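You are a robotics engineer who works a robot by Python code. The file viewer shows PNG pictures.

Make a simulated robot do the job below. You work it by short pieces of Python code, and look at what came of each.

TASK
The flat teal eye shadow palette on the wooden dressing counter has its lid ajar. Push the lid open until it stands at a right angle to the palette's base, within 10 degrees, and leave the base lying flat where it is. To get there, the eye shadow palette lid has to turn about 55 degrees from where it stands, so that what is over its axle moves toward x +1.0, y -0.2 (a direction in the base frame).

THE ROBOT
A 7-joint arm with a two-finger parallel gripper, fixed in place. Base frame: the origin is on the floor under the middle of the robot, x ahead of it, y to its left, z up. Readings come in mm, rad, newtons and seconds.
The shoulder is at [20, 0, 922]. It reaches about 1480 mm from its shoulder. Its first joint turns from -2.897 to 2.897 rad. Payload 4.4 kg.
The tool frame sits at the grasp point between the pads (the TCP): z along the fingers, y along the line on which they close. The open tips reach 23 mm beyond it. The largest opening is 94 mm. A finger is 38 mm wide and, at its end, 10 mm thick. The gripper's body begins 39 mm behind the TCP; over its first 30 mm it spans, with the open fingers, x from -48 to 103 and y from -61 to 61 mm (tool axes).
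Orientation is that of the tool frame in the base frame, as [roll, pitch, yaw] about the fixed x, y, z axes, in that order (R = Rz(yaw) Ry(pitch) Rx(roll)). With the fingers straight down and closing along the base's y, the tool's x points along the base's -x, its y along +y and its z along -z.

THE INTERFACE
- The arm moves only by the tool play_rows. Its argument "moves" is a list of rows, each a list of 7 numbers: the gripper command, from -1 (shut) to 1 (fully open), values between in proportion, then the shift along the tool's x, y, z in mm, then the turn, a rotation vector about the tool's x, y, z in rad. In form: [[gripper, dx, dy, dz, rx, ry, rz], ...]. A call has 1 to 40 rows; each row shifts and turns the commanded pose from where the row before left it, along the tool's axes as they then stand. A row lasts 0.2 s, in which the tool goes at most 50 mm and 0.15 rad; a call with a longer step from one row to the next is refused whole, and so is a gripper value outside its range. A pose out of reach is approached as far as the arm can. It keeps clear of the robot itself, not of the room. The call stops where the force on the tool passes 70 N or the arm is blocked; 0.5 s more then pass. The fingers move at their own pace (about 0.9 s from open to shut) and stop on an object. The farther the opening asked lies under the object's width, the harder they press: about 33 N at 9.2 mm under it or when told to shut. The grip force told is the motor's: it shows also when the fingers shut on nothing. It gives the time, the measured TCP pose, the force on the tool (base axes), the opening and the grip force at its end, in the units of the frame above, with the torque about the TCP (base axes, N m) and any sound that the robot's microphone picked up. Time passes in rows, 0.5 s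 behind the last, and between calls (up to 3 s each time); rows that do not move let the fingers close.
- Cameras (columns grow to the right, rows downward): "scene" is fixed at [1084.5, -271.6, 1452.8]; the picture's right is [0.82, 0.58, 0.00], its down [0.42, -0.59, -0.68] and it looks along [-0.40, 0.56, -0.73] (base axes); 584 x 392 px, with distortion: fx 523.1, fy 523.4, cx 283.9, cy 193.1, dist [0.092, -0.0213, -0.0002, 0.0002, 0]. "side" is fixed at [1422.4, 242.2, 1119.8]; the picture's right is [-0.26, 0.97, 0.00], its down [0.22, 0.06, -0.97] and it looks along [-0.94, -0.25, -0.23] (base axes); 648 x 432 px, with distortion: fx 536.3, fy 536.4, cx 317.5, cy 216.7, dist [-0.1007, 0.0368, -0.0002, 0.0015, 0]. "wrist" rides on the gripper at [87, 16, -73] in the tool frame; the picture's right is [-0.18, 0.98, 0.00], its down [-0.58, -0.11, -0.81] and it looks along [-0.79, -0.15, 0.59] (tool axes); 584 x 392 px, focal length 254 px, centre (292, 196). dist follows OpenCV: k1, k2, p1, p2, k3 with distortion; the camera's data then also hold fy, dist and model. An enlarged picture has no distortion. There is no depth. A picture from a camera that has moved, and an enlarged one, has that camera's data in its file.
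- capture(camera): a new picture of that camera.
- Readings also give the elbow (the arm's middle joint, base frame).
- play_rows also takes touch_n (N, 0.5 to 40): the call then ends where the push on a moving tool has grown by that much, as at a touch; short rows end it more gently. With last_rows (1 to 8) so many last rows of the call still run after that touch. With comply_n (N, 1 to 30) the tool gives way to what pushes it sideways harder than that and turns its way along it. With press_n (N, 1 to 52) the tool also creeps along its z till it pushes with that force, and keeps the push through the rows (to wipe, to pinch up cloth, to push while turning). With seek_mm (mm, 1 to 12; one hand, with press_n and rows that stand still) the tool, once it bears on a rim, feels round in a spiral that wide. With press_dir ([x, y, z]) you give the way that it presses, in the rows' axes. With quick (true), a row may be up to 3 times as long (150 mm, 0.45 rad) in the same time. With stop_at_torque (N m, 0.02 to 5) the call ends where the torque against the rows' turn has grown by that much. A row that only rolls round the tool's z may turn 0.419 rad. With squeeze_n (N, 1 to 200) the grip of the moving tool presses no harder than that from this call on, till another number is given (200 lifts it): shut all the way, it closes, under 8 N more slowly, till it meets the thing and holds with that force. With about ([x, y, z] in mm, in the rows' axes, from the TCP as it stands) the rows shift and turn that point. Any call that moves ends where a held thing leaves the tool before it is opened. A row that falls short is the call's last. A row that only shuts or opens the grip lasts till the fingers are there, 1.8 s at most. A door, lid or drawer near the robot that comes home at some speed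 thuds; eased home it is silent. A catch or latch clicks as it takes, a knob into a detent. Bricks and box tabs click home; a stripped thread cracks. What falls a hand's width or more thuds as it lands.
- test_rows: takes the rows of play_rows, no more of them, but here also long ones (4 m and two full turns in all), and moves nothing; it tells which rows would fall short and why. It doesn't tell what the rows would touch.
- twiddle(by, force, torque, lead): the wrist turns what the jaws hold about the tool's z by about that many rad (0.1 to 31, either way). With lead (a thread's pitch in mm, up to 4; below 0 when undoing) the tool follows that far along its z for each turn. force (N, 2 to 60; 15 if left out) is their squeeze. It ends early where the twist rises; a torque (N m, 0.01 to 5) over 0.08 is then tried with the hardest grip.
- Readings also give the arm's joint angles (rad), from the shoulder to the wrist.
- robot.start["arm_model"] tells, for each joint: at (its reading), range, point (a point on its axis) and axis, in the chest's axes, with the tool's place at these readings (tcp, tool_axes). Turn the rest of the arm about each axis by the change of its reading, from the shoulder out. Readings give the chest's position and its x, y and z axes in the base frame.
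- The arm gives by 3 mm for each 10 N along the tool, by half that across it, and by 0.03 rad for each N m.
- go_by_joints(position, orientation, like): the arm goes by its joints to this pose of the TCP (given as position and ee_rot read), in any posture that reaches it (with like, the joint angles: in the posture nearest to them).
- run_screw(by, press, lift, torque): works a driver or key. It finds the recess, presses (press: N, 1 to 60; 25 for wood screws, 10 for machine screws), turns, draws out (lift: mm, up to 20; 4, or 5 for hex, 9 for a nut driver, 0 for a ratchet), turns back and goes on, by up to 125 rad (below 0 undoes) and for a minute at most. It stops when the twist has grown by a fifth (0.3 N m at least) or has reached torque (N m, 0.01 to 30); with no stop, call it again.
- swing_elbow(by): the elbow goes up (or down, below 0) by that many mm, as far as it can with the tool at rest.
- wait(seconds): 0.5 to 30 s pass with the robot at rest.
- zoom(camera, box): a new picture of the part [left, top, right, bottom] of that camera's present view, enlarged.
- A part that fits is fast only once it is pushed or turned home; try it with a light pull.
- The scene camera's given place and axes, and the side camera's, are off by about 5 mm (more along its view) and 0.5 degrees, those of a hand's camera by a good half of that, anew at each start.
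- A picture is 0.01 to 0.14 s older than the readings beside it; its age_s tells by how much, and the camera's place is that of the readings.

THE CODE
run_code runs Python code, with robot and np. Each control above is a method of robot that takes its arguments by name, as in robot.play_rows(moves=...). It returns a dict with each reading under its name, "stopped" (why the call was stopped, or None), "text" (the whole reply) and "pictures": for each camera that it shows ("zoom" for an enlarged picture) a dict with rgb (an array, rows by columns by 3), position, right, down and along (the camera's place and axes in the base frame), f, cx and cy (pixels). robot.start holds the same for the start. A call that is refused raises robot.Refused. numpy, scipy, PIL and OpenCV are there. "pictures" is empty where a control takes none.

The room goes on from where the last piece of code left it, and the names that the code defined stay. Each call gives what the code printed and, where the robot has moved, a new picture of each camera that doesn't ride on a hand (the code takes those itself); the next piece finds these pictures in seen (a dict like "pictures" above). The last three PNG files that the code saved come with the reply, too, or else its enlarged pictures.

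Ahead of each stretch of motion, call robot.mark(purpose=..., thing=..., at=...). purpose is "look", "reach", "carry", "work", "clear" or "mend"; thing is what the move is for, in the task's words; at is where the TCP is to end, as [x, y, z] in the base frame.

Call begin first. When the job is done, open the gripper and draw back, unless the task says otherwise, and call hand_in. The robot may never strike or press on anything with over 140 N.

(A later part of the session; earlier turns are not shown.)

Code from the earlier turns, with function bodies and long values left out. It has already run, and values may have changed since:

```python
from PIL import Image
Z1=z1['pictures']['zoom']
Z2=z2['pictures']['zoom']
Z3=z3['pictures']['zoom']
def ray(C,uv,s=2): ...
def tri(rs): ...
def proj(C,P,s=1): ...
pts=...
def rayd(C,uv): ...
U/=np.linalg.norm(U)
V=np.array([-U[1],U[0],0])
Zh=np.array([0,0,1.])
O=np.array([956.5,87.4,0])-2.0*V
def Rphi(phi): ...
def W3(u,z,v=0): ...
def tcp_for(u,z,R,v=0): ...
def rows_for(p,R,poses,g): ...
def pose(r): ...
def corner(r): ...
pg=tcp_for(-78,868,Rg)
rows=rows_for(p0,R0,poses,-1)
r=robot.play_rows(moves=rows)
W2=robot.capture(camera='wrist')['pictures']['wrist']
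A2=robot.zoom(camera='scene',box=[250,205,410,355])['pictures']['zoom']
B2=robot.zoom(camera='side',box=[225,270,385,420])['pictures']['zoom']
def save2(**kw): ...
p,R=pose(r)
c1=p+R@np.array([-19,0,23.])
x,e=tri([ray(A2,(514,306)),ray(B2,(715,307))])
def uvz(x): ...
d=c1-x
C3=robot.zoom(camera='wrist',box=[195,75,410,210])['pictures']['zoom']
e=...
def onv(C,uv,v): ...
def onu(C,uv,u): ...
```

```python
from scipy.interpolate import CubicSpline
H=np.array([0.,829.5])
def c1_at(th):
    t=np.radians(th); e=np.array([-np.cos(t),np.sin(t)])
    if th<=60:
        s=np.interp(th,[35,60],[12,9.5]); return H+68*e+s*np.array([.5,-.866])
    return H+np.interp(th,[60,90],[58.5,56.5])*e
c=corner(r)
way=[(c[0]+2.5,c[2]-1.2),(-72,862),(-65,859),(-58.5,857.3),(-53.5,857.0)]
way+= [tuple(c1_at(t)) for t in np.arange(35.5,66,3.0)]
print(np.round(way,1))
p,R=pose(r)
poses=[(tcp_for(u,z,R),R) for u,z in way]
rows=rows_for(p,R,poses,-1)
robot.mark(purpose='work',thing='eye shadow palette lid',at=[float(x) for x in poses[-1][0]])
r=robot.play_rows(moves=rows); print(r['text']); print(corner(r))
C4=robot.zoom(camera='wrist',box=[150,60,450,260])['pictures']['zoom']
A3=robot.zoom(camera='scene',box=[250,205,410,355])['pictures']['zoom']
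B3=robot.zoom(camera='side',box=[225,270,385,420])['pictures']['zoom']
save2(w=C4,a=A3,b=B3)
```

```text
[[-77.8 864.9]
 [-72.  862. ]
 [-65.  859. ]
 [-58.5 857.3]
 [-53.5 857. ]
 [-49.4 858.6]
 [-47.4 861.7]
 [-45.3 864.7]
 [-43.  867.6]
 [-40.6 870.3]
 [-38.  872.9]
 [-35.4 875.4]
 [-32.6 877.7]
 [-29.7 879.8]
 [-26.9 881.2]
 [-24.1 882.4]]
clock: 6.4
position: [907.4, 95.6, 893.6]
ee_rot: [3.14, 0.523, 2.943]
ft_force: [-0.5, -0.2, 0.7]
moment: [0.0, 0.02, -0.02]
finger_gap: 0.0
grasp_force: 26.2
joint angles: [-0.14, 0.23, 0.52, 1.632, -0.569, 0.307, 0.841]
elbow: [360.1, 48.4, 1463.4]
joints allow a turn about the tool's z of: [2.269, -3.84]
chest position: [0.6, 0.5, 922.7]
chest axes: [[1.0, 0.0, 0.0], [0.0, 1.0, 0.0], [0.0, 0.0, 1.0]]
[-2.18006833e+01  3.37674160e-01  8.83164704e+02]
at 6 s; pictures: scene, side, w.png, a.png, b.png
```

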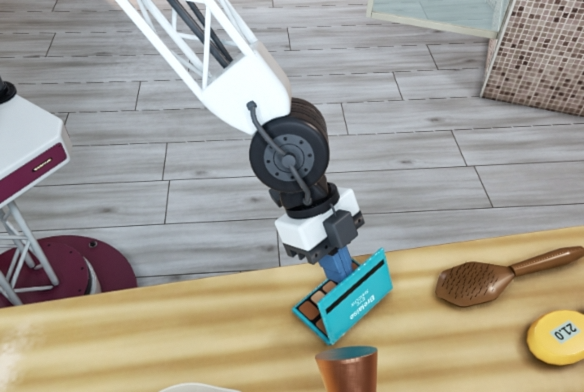

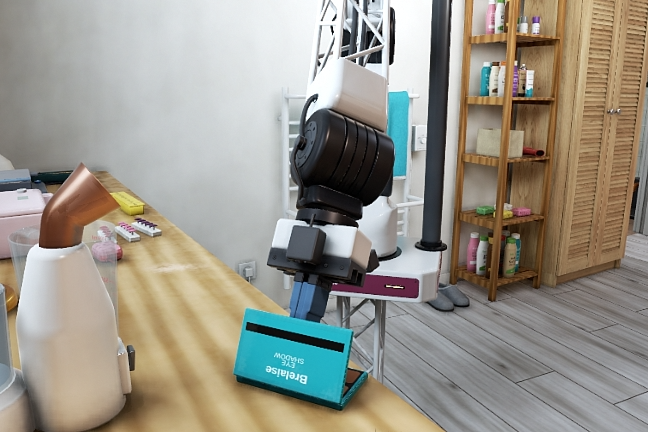

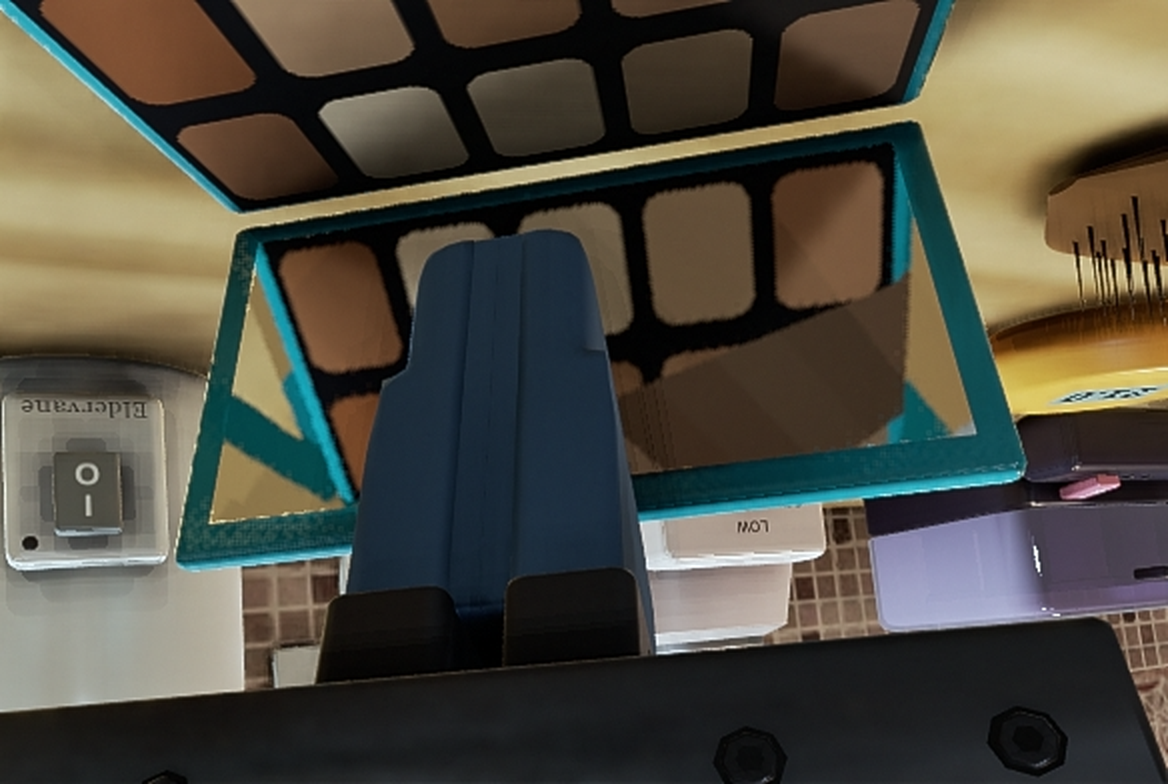

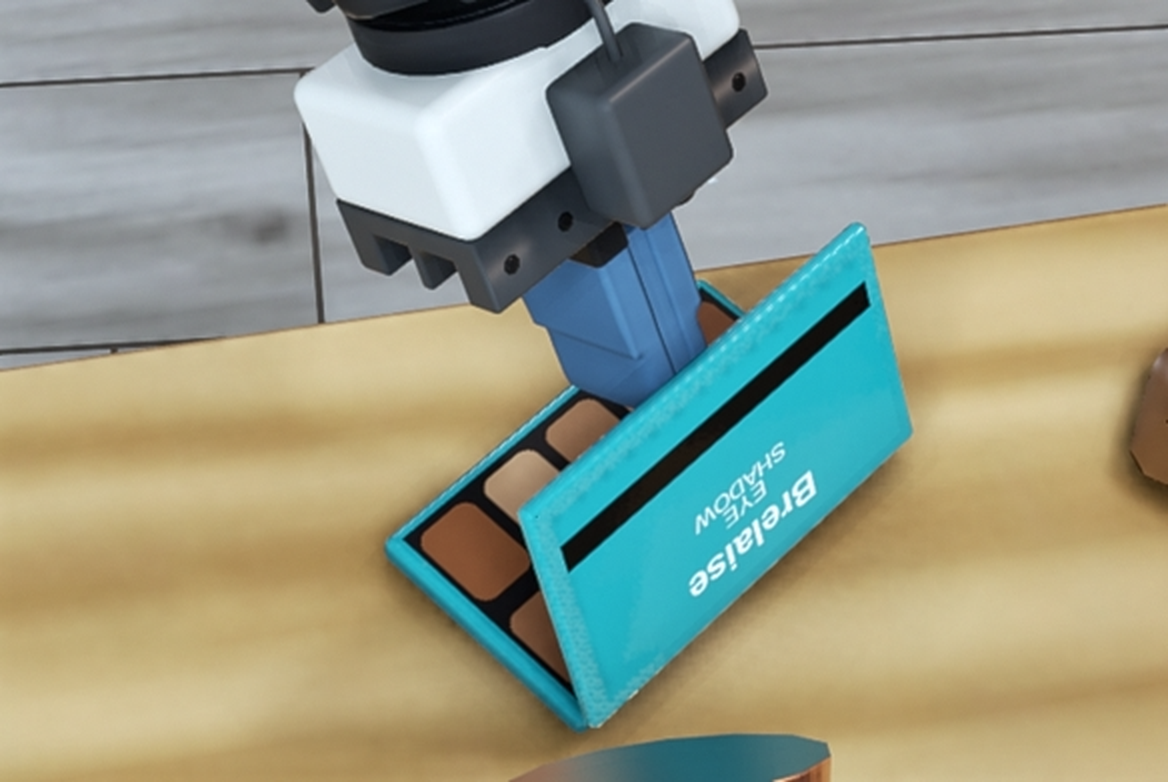

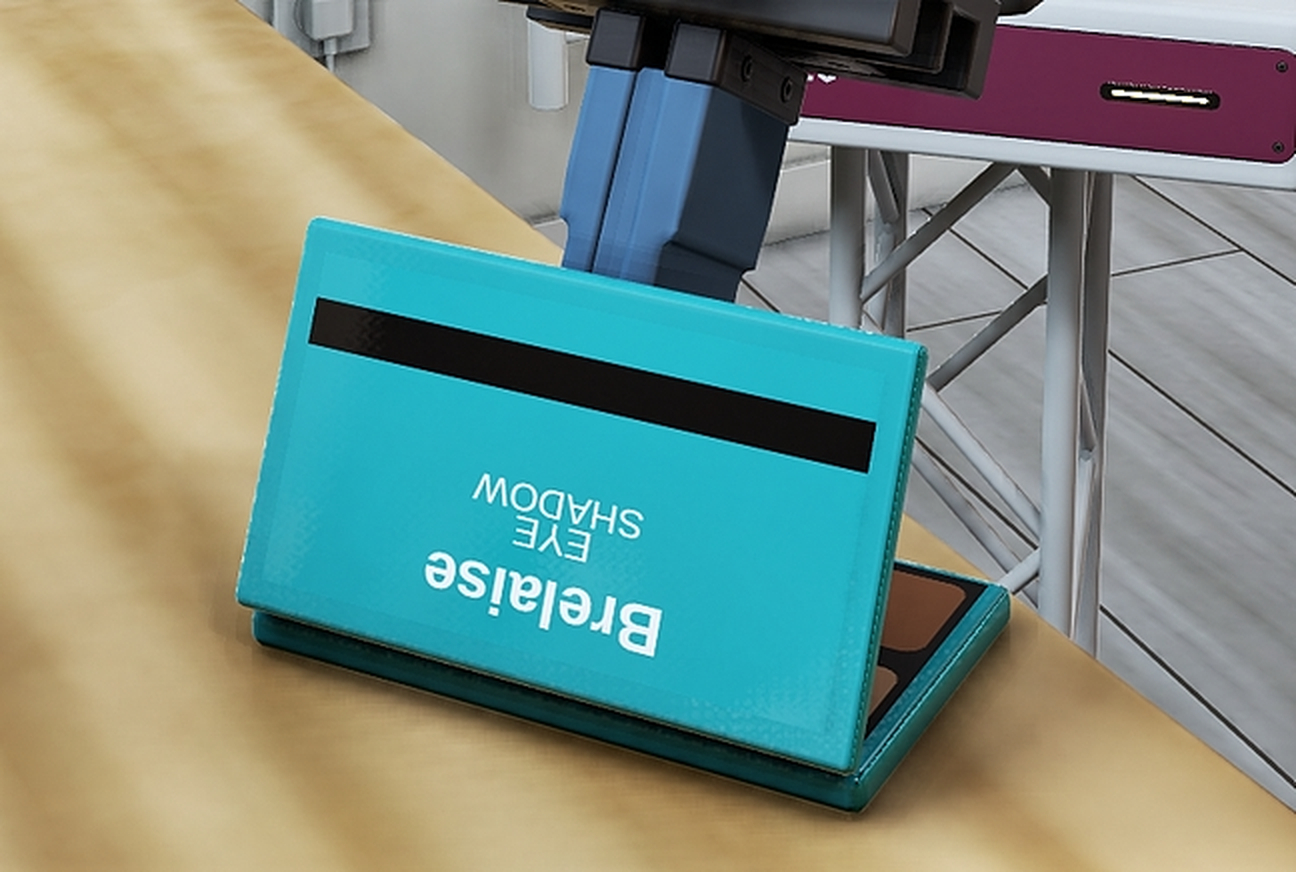

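```python
def lid(A,B,pa,pb):
    Q=[tri([ray(A,a_),ray(B,b_)])[0]+d for a_,b_ in zip(pa,pb)]
    for q in Q: print(uvz(q))
    e=(Q[0]+Q[1]-Q[2]-Q[3])/2
    print('len',np.linalg.norm(e),'angle',np.degrees(np.arctan2(e[2],-e@U)))
    return Q
d=c1-x if False else np.array([-0.11,3.70,4.73])
Q=lid(A3,B3,[(523,513),(862,225),(594,725),(912,433)],[(312,218),(922,348),(238,598),(853,768)])
print('stripe',[uvz(tri([ray(A3,a_),ray(B3,b_)])[0]+d) for a_,b_ in (((561,547),(317,297)),((864,282),(875,423)))])
```

```text
[-23.5 -56.8 896. ]
[-24.1  67.2 895.1]
[  4.9 -56.4 831.3]
[  4.2  67.6 830.6]
len 70.51922817682383 angle 66.31494140078047
stripe [array([-15.7, -51.1, 884.1]), array([-16.8,  61.7, 883.1])]
at 6 s; pictures: none, as the robot has not moved
```

```python
c=corner(r); p,R=pose(r)
way=[(-19.5,883.9),(-16.5,884.6),(-13.3,885.2),(-10,885.6),(-6.8,885.9),(-3.8,886.0),(-1.3,886.0),(0.5,886.0),(1.4,886.0)]
poses=[(tcp_for(u,z,R,c[1]),R) for u,z in way]
rows=rows_for(p,R,poses,-1)
robot.mark(purpose='work',thing='eye shadow palette lid',at=[float(x) for x in poses[-1][0]])
r=robot.play_rows(moves=rows); print(r['text']); print(corner(r))
C5=robot.capture(camera='wrist')['pictures']['wrist']
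A4=robot.zoom(camera='scene',box=[250,205,410,355])['pictures']['zoom']
B4=robot.zoom(camera='side',box=[225,270,385,420])['pictures']['zoom']
save2(w=C5,a=A4,b=B4)
```

```text
clock: 8.6
position: [930.7, 91.0, 896.4]
ee_rot: [3.14, 0.523, 2.943]
ft_force: [-0.2, 0.6, -0.4]
moment: [-0.03, 0.01, 0.02]
finger_gap: 0.0
grasp_force: 25.5
joint angles: [-0.129, 0.265, 0.496, 1.602, -0.527, 0.321, 0.792]
elbow: [373.2, 45.2, 1457.8]
joints allow a turn about the tool's z of: [2.269, -3.84]
chest position: [0.6, 0.5, 922.7]
chest axes: [[1.0, 0.0, 0.0], [0.0, 1.0, 0.0], [0.0, 0.0, 1.0]]
[1.94862505e+00 4.80337030e-01 8.85964704e+02]
at 9 s; pictures: scene, side, w.png, a.png, b.png
```

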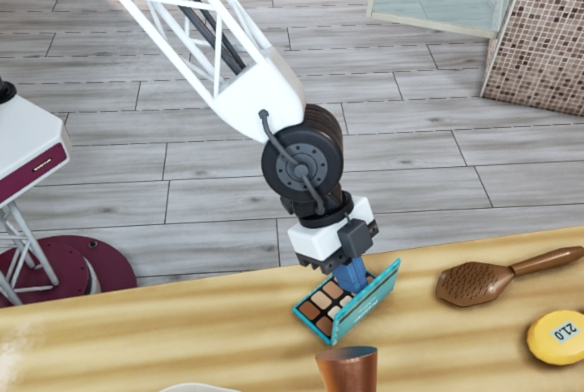

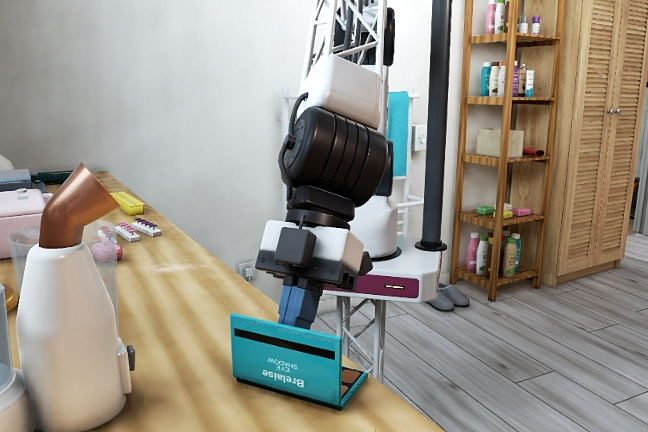

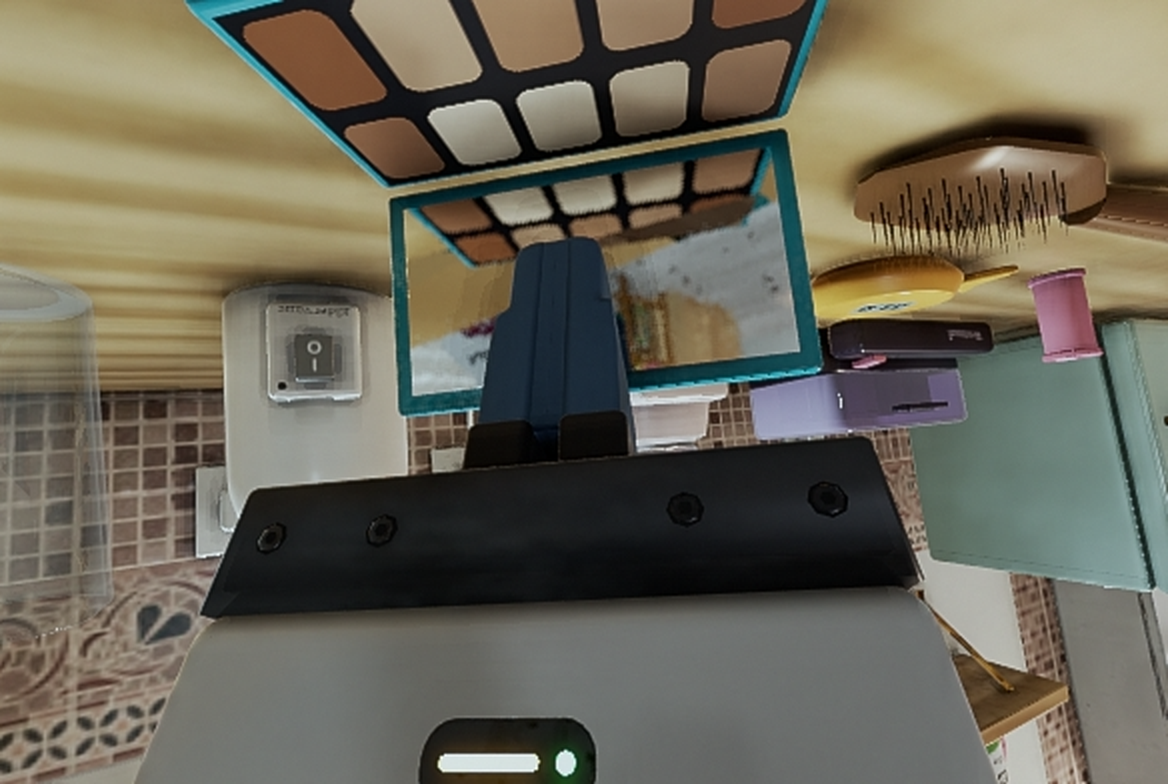

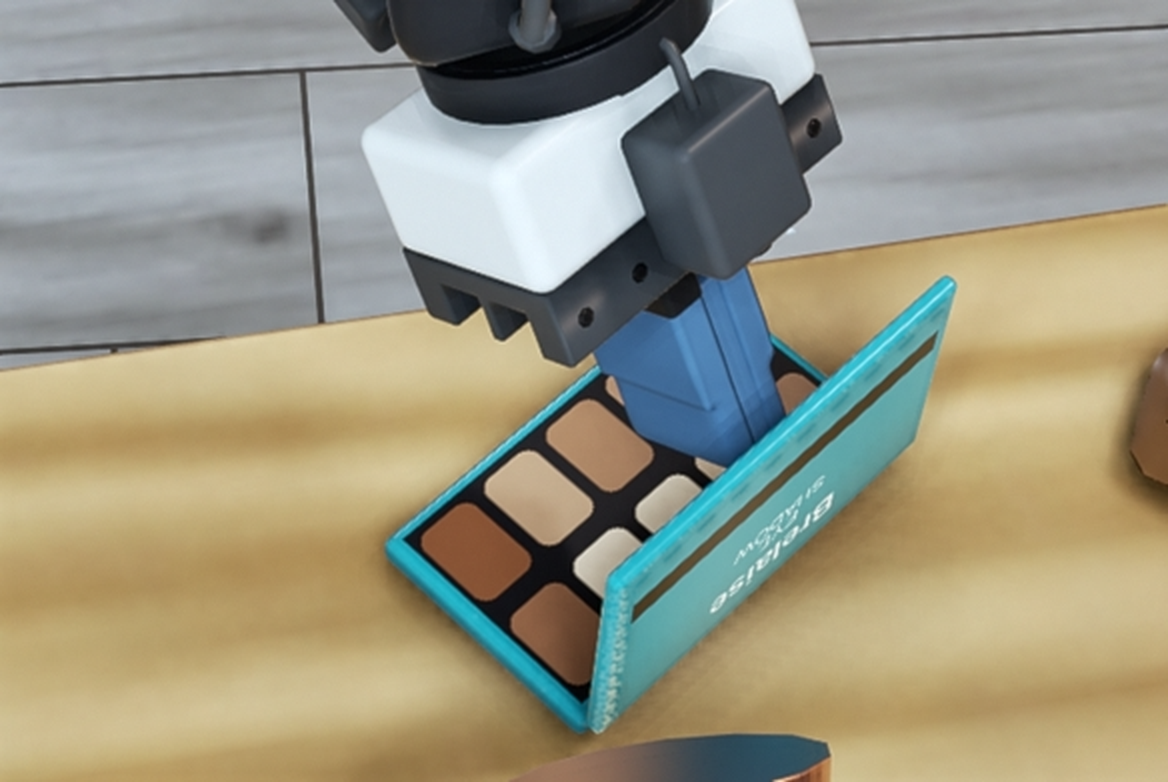

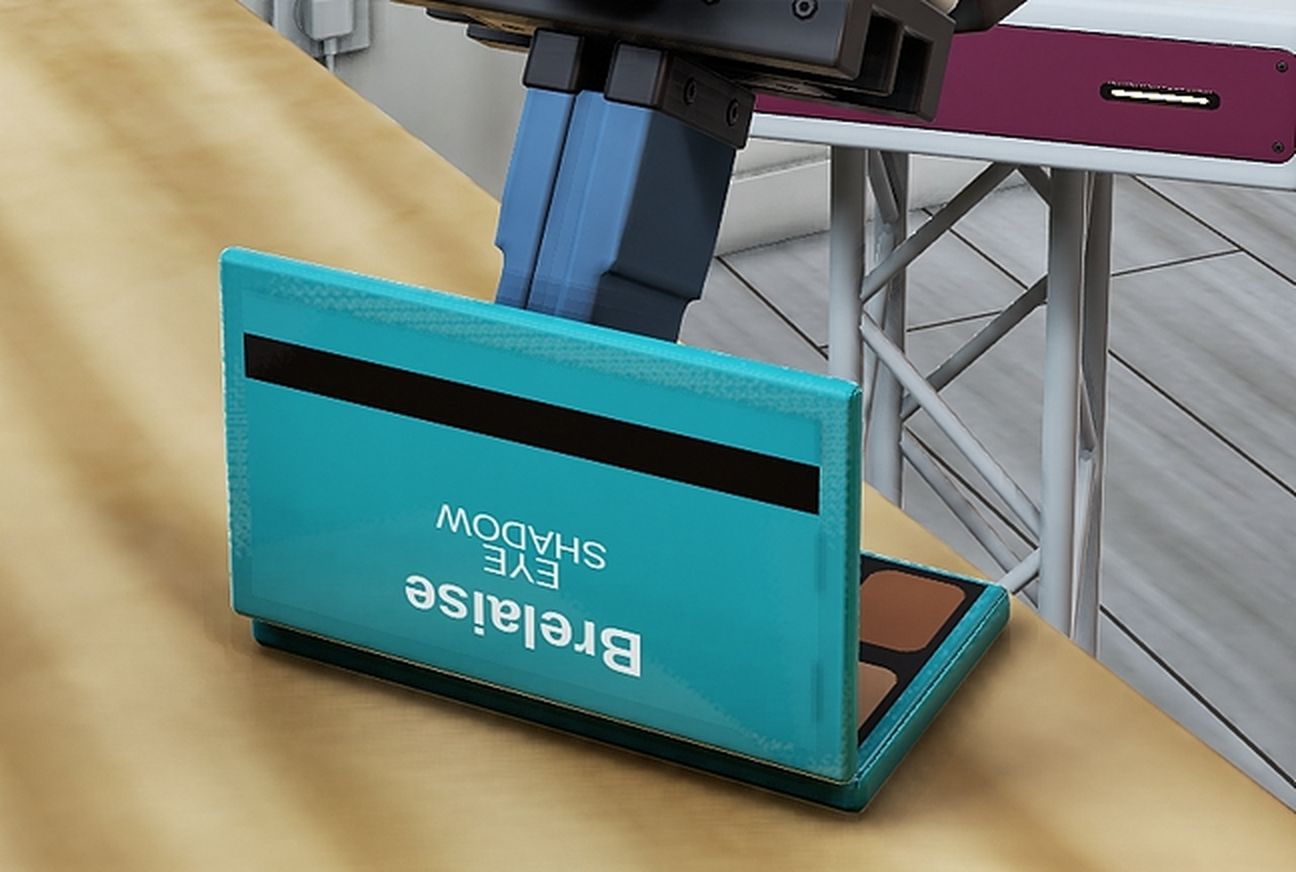

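```python
Q=lid(A4,B4,[(622,585),(955,284),(601,732),(914,441)],[(222,254),(852,391),(233,609),(845,780)])
```

```text
[  6.7 -55.9 900.6]
[  5.   66.8 899.7]
[  7.  -56.  830.2]
[  5.7  66.9 829.1]
len 70.49452939121772 angle 89.59262127227824
at 9 s; pictures: none, as the robot has not moved
```

```python
p,R=pose(r)
offs=[(-4,1),(-13,6),(-27,18),(-44,38),(-61,62),(-76,86),(-87,104),(-92,112)]
poses=[(p+du*U+dz*Zh,R) for du,dz in offs]
rows=rows_for(p,R,poses,[-1,-1,1,1,1,1,1,1])
robot.mark(purpose='clear',thing='eye shadow palette lid',at=[float(x) for x in poses[-1][0]])
r=robot.play_rows(moves=rows); print(r['text'])
C6=robot.capture(camera='wrist')['pictures']['wrist']
A5=robot.zoom(camera='scene',box=[250,205,410,355])['pictures']['zoom']
B5=robot.zoom(camera='side',box=[225,270,385,420])['pictures']['zoom']
save2(w=C6,a=A5,b=B5)
```

```text
clock: 10.6
position: [839.7, 110.1, 1009.2]
ee_rot: [-3.138, 0.522, 2.946]
ft_force: [0.2, -0.9, -0.5]
moment: [-0.01, -0.01, 0.0]
finger_gap: 94.0
grasp_force: 0.2
joint angles: [-0.173, 0.068, 0.459, 1.744, -0.463, 0.421, 0.749]
elbow: [253.0, 39.3, 1528.3]
joints allow a turn about the tool's z of: [2.269, -3.665]
chest position: [0.6, 0.5, 922.7]
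chest axes: [[1.0, 0.0, 0.0], [0.0, 1.0, 0.0], [0.0, 0.0, 1.0]]
at 11 s; pictures: scene, side, w.png, a.png, b.png
```

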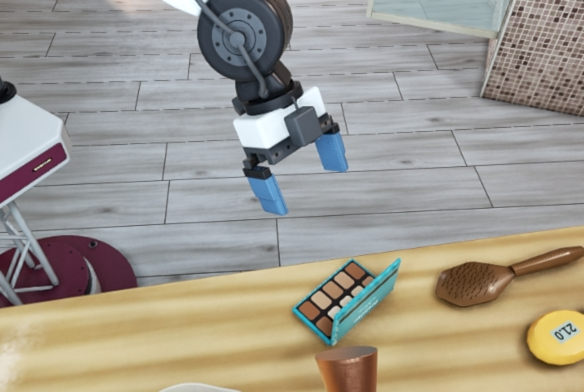

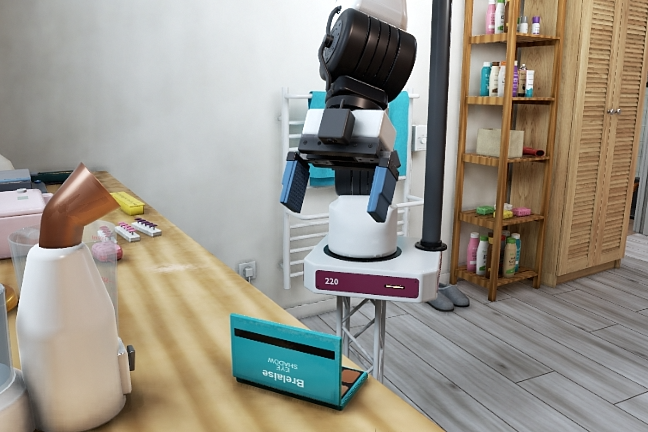

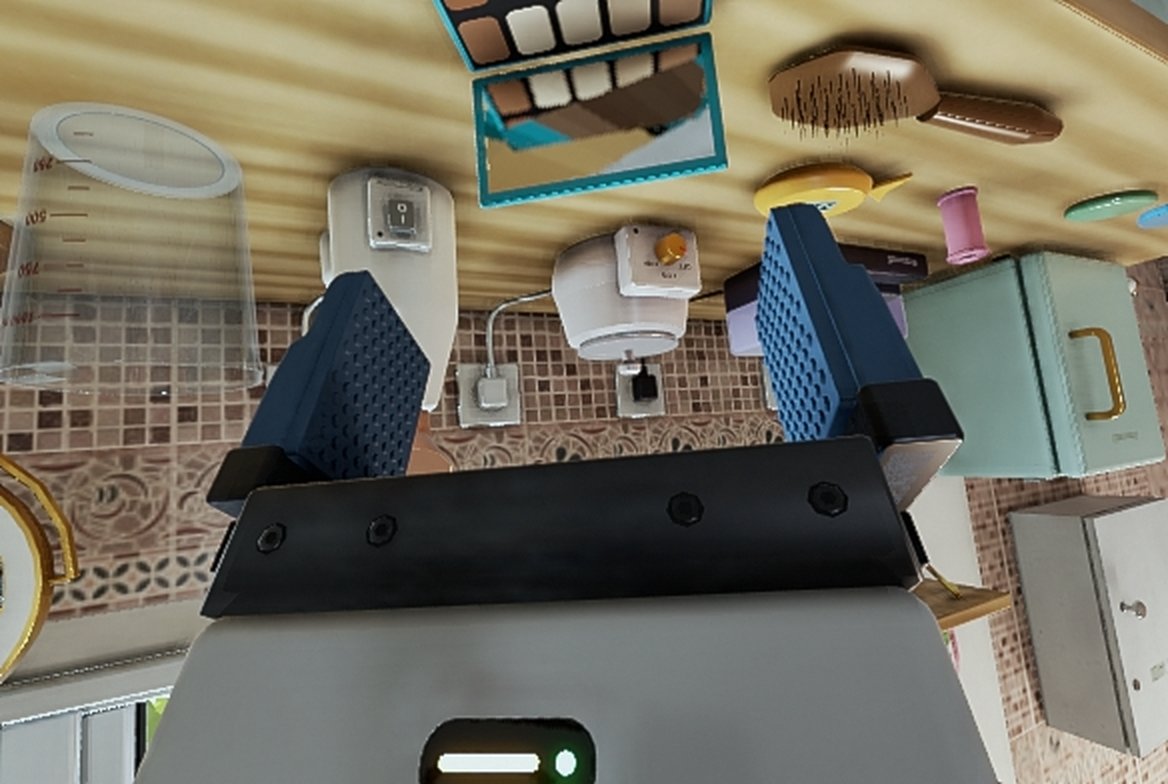

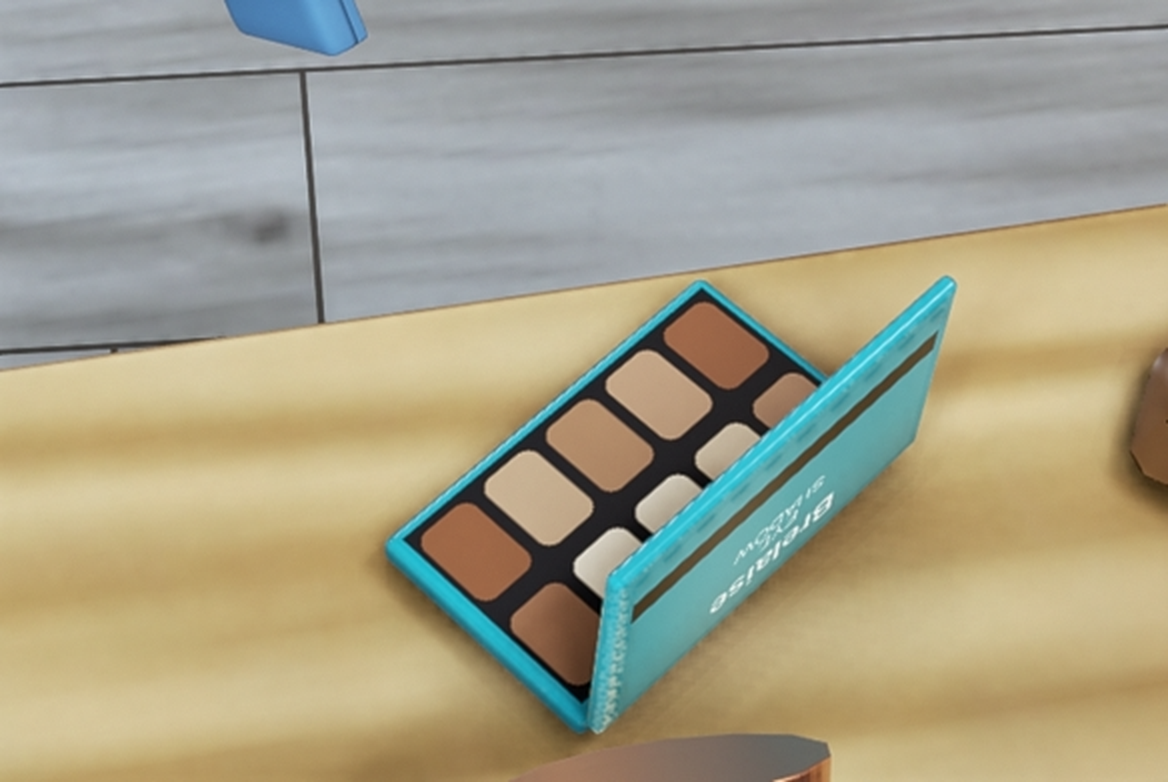

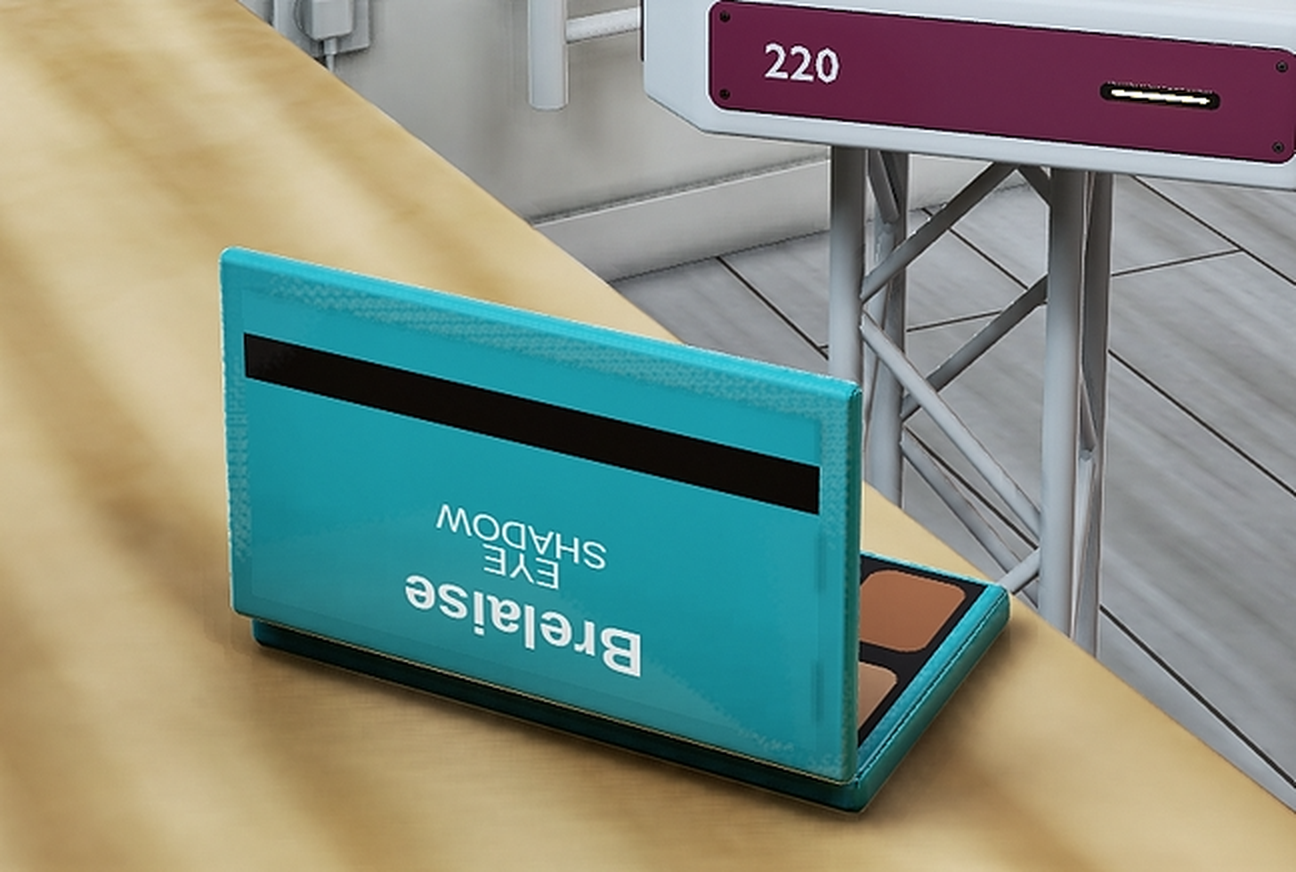

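Request:
hand_in()

```text
Handed in.
```

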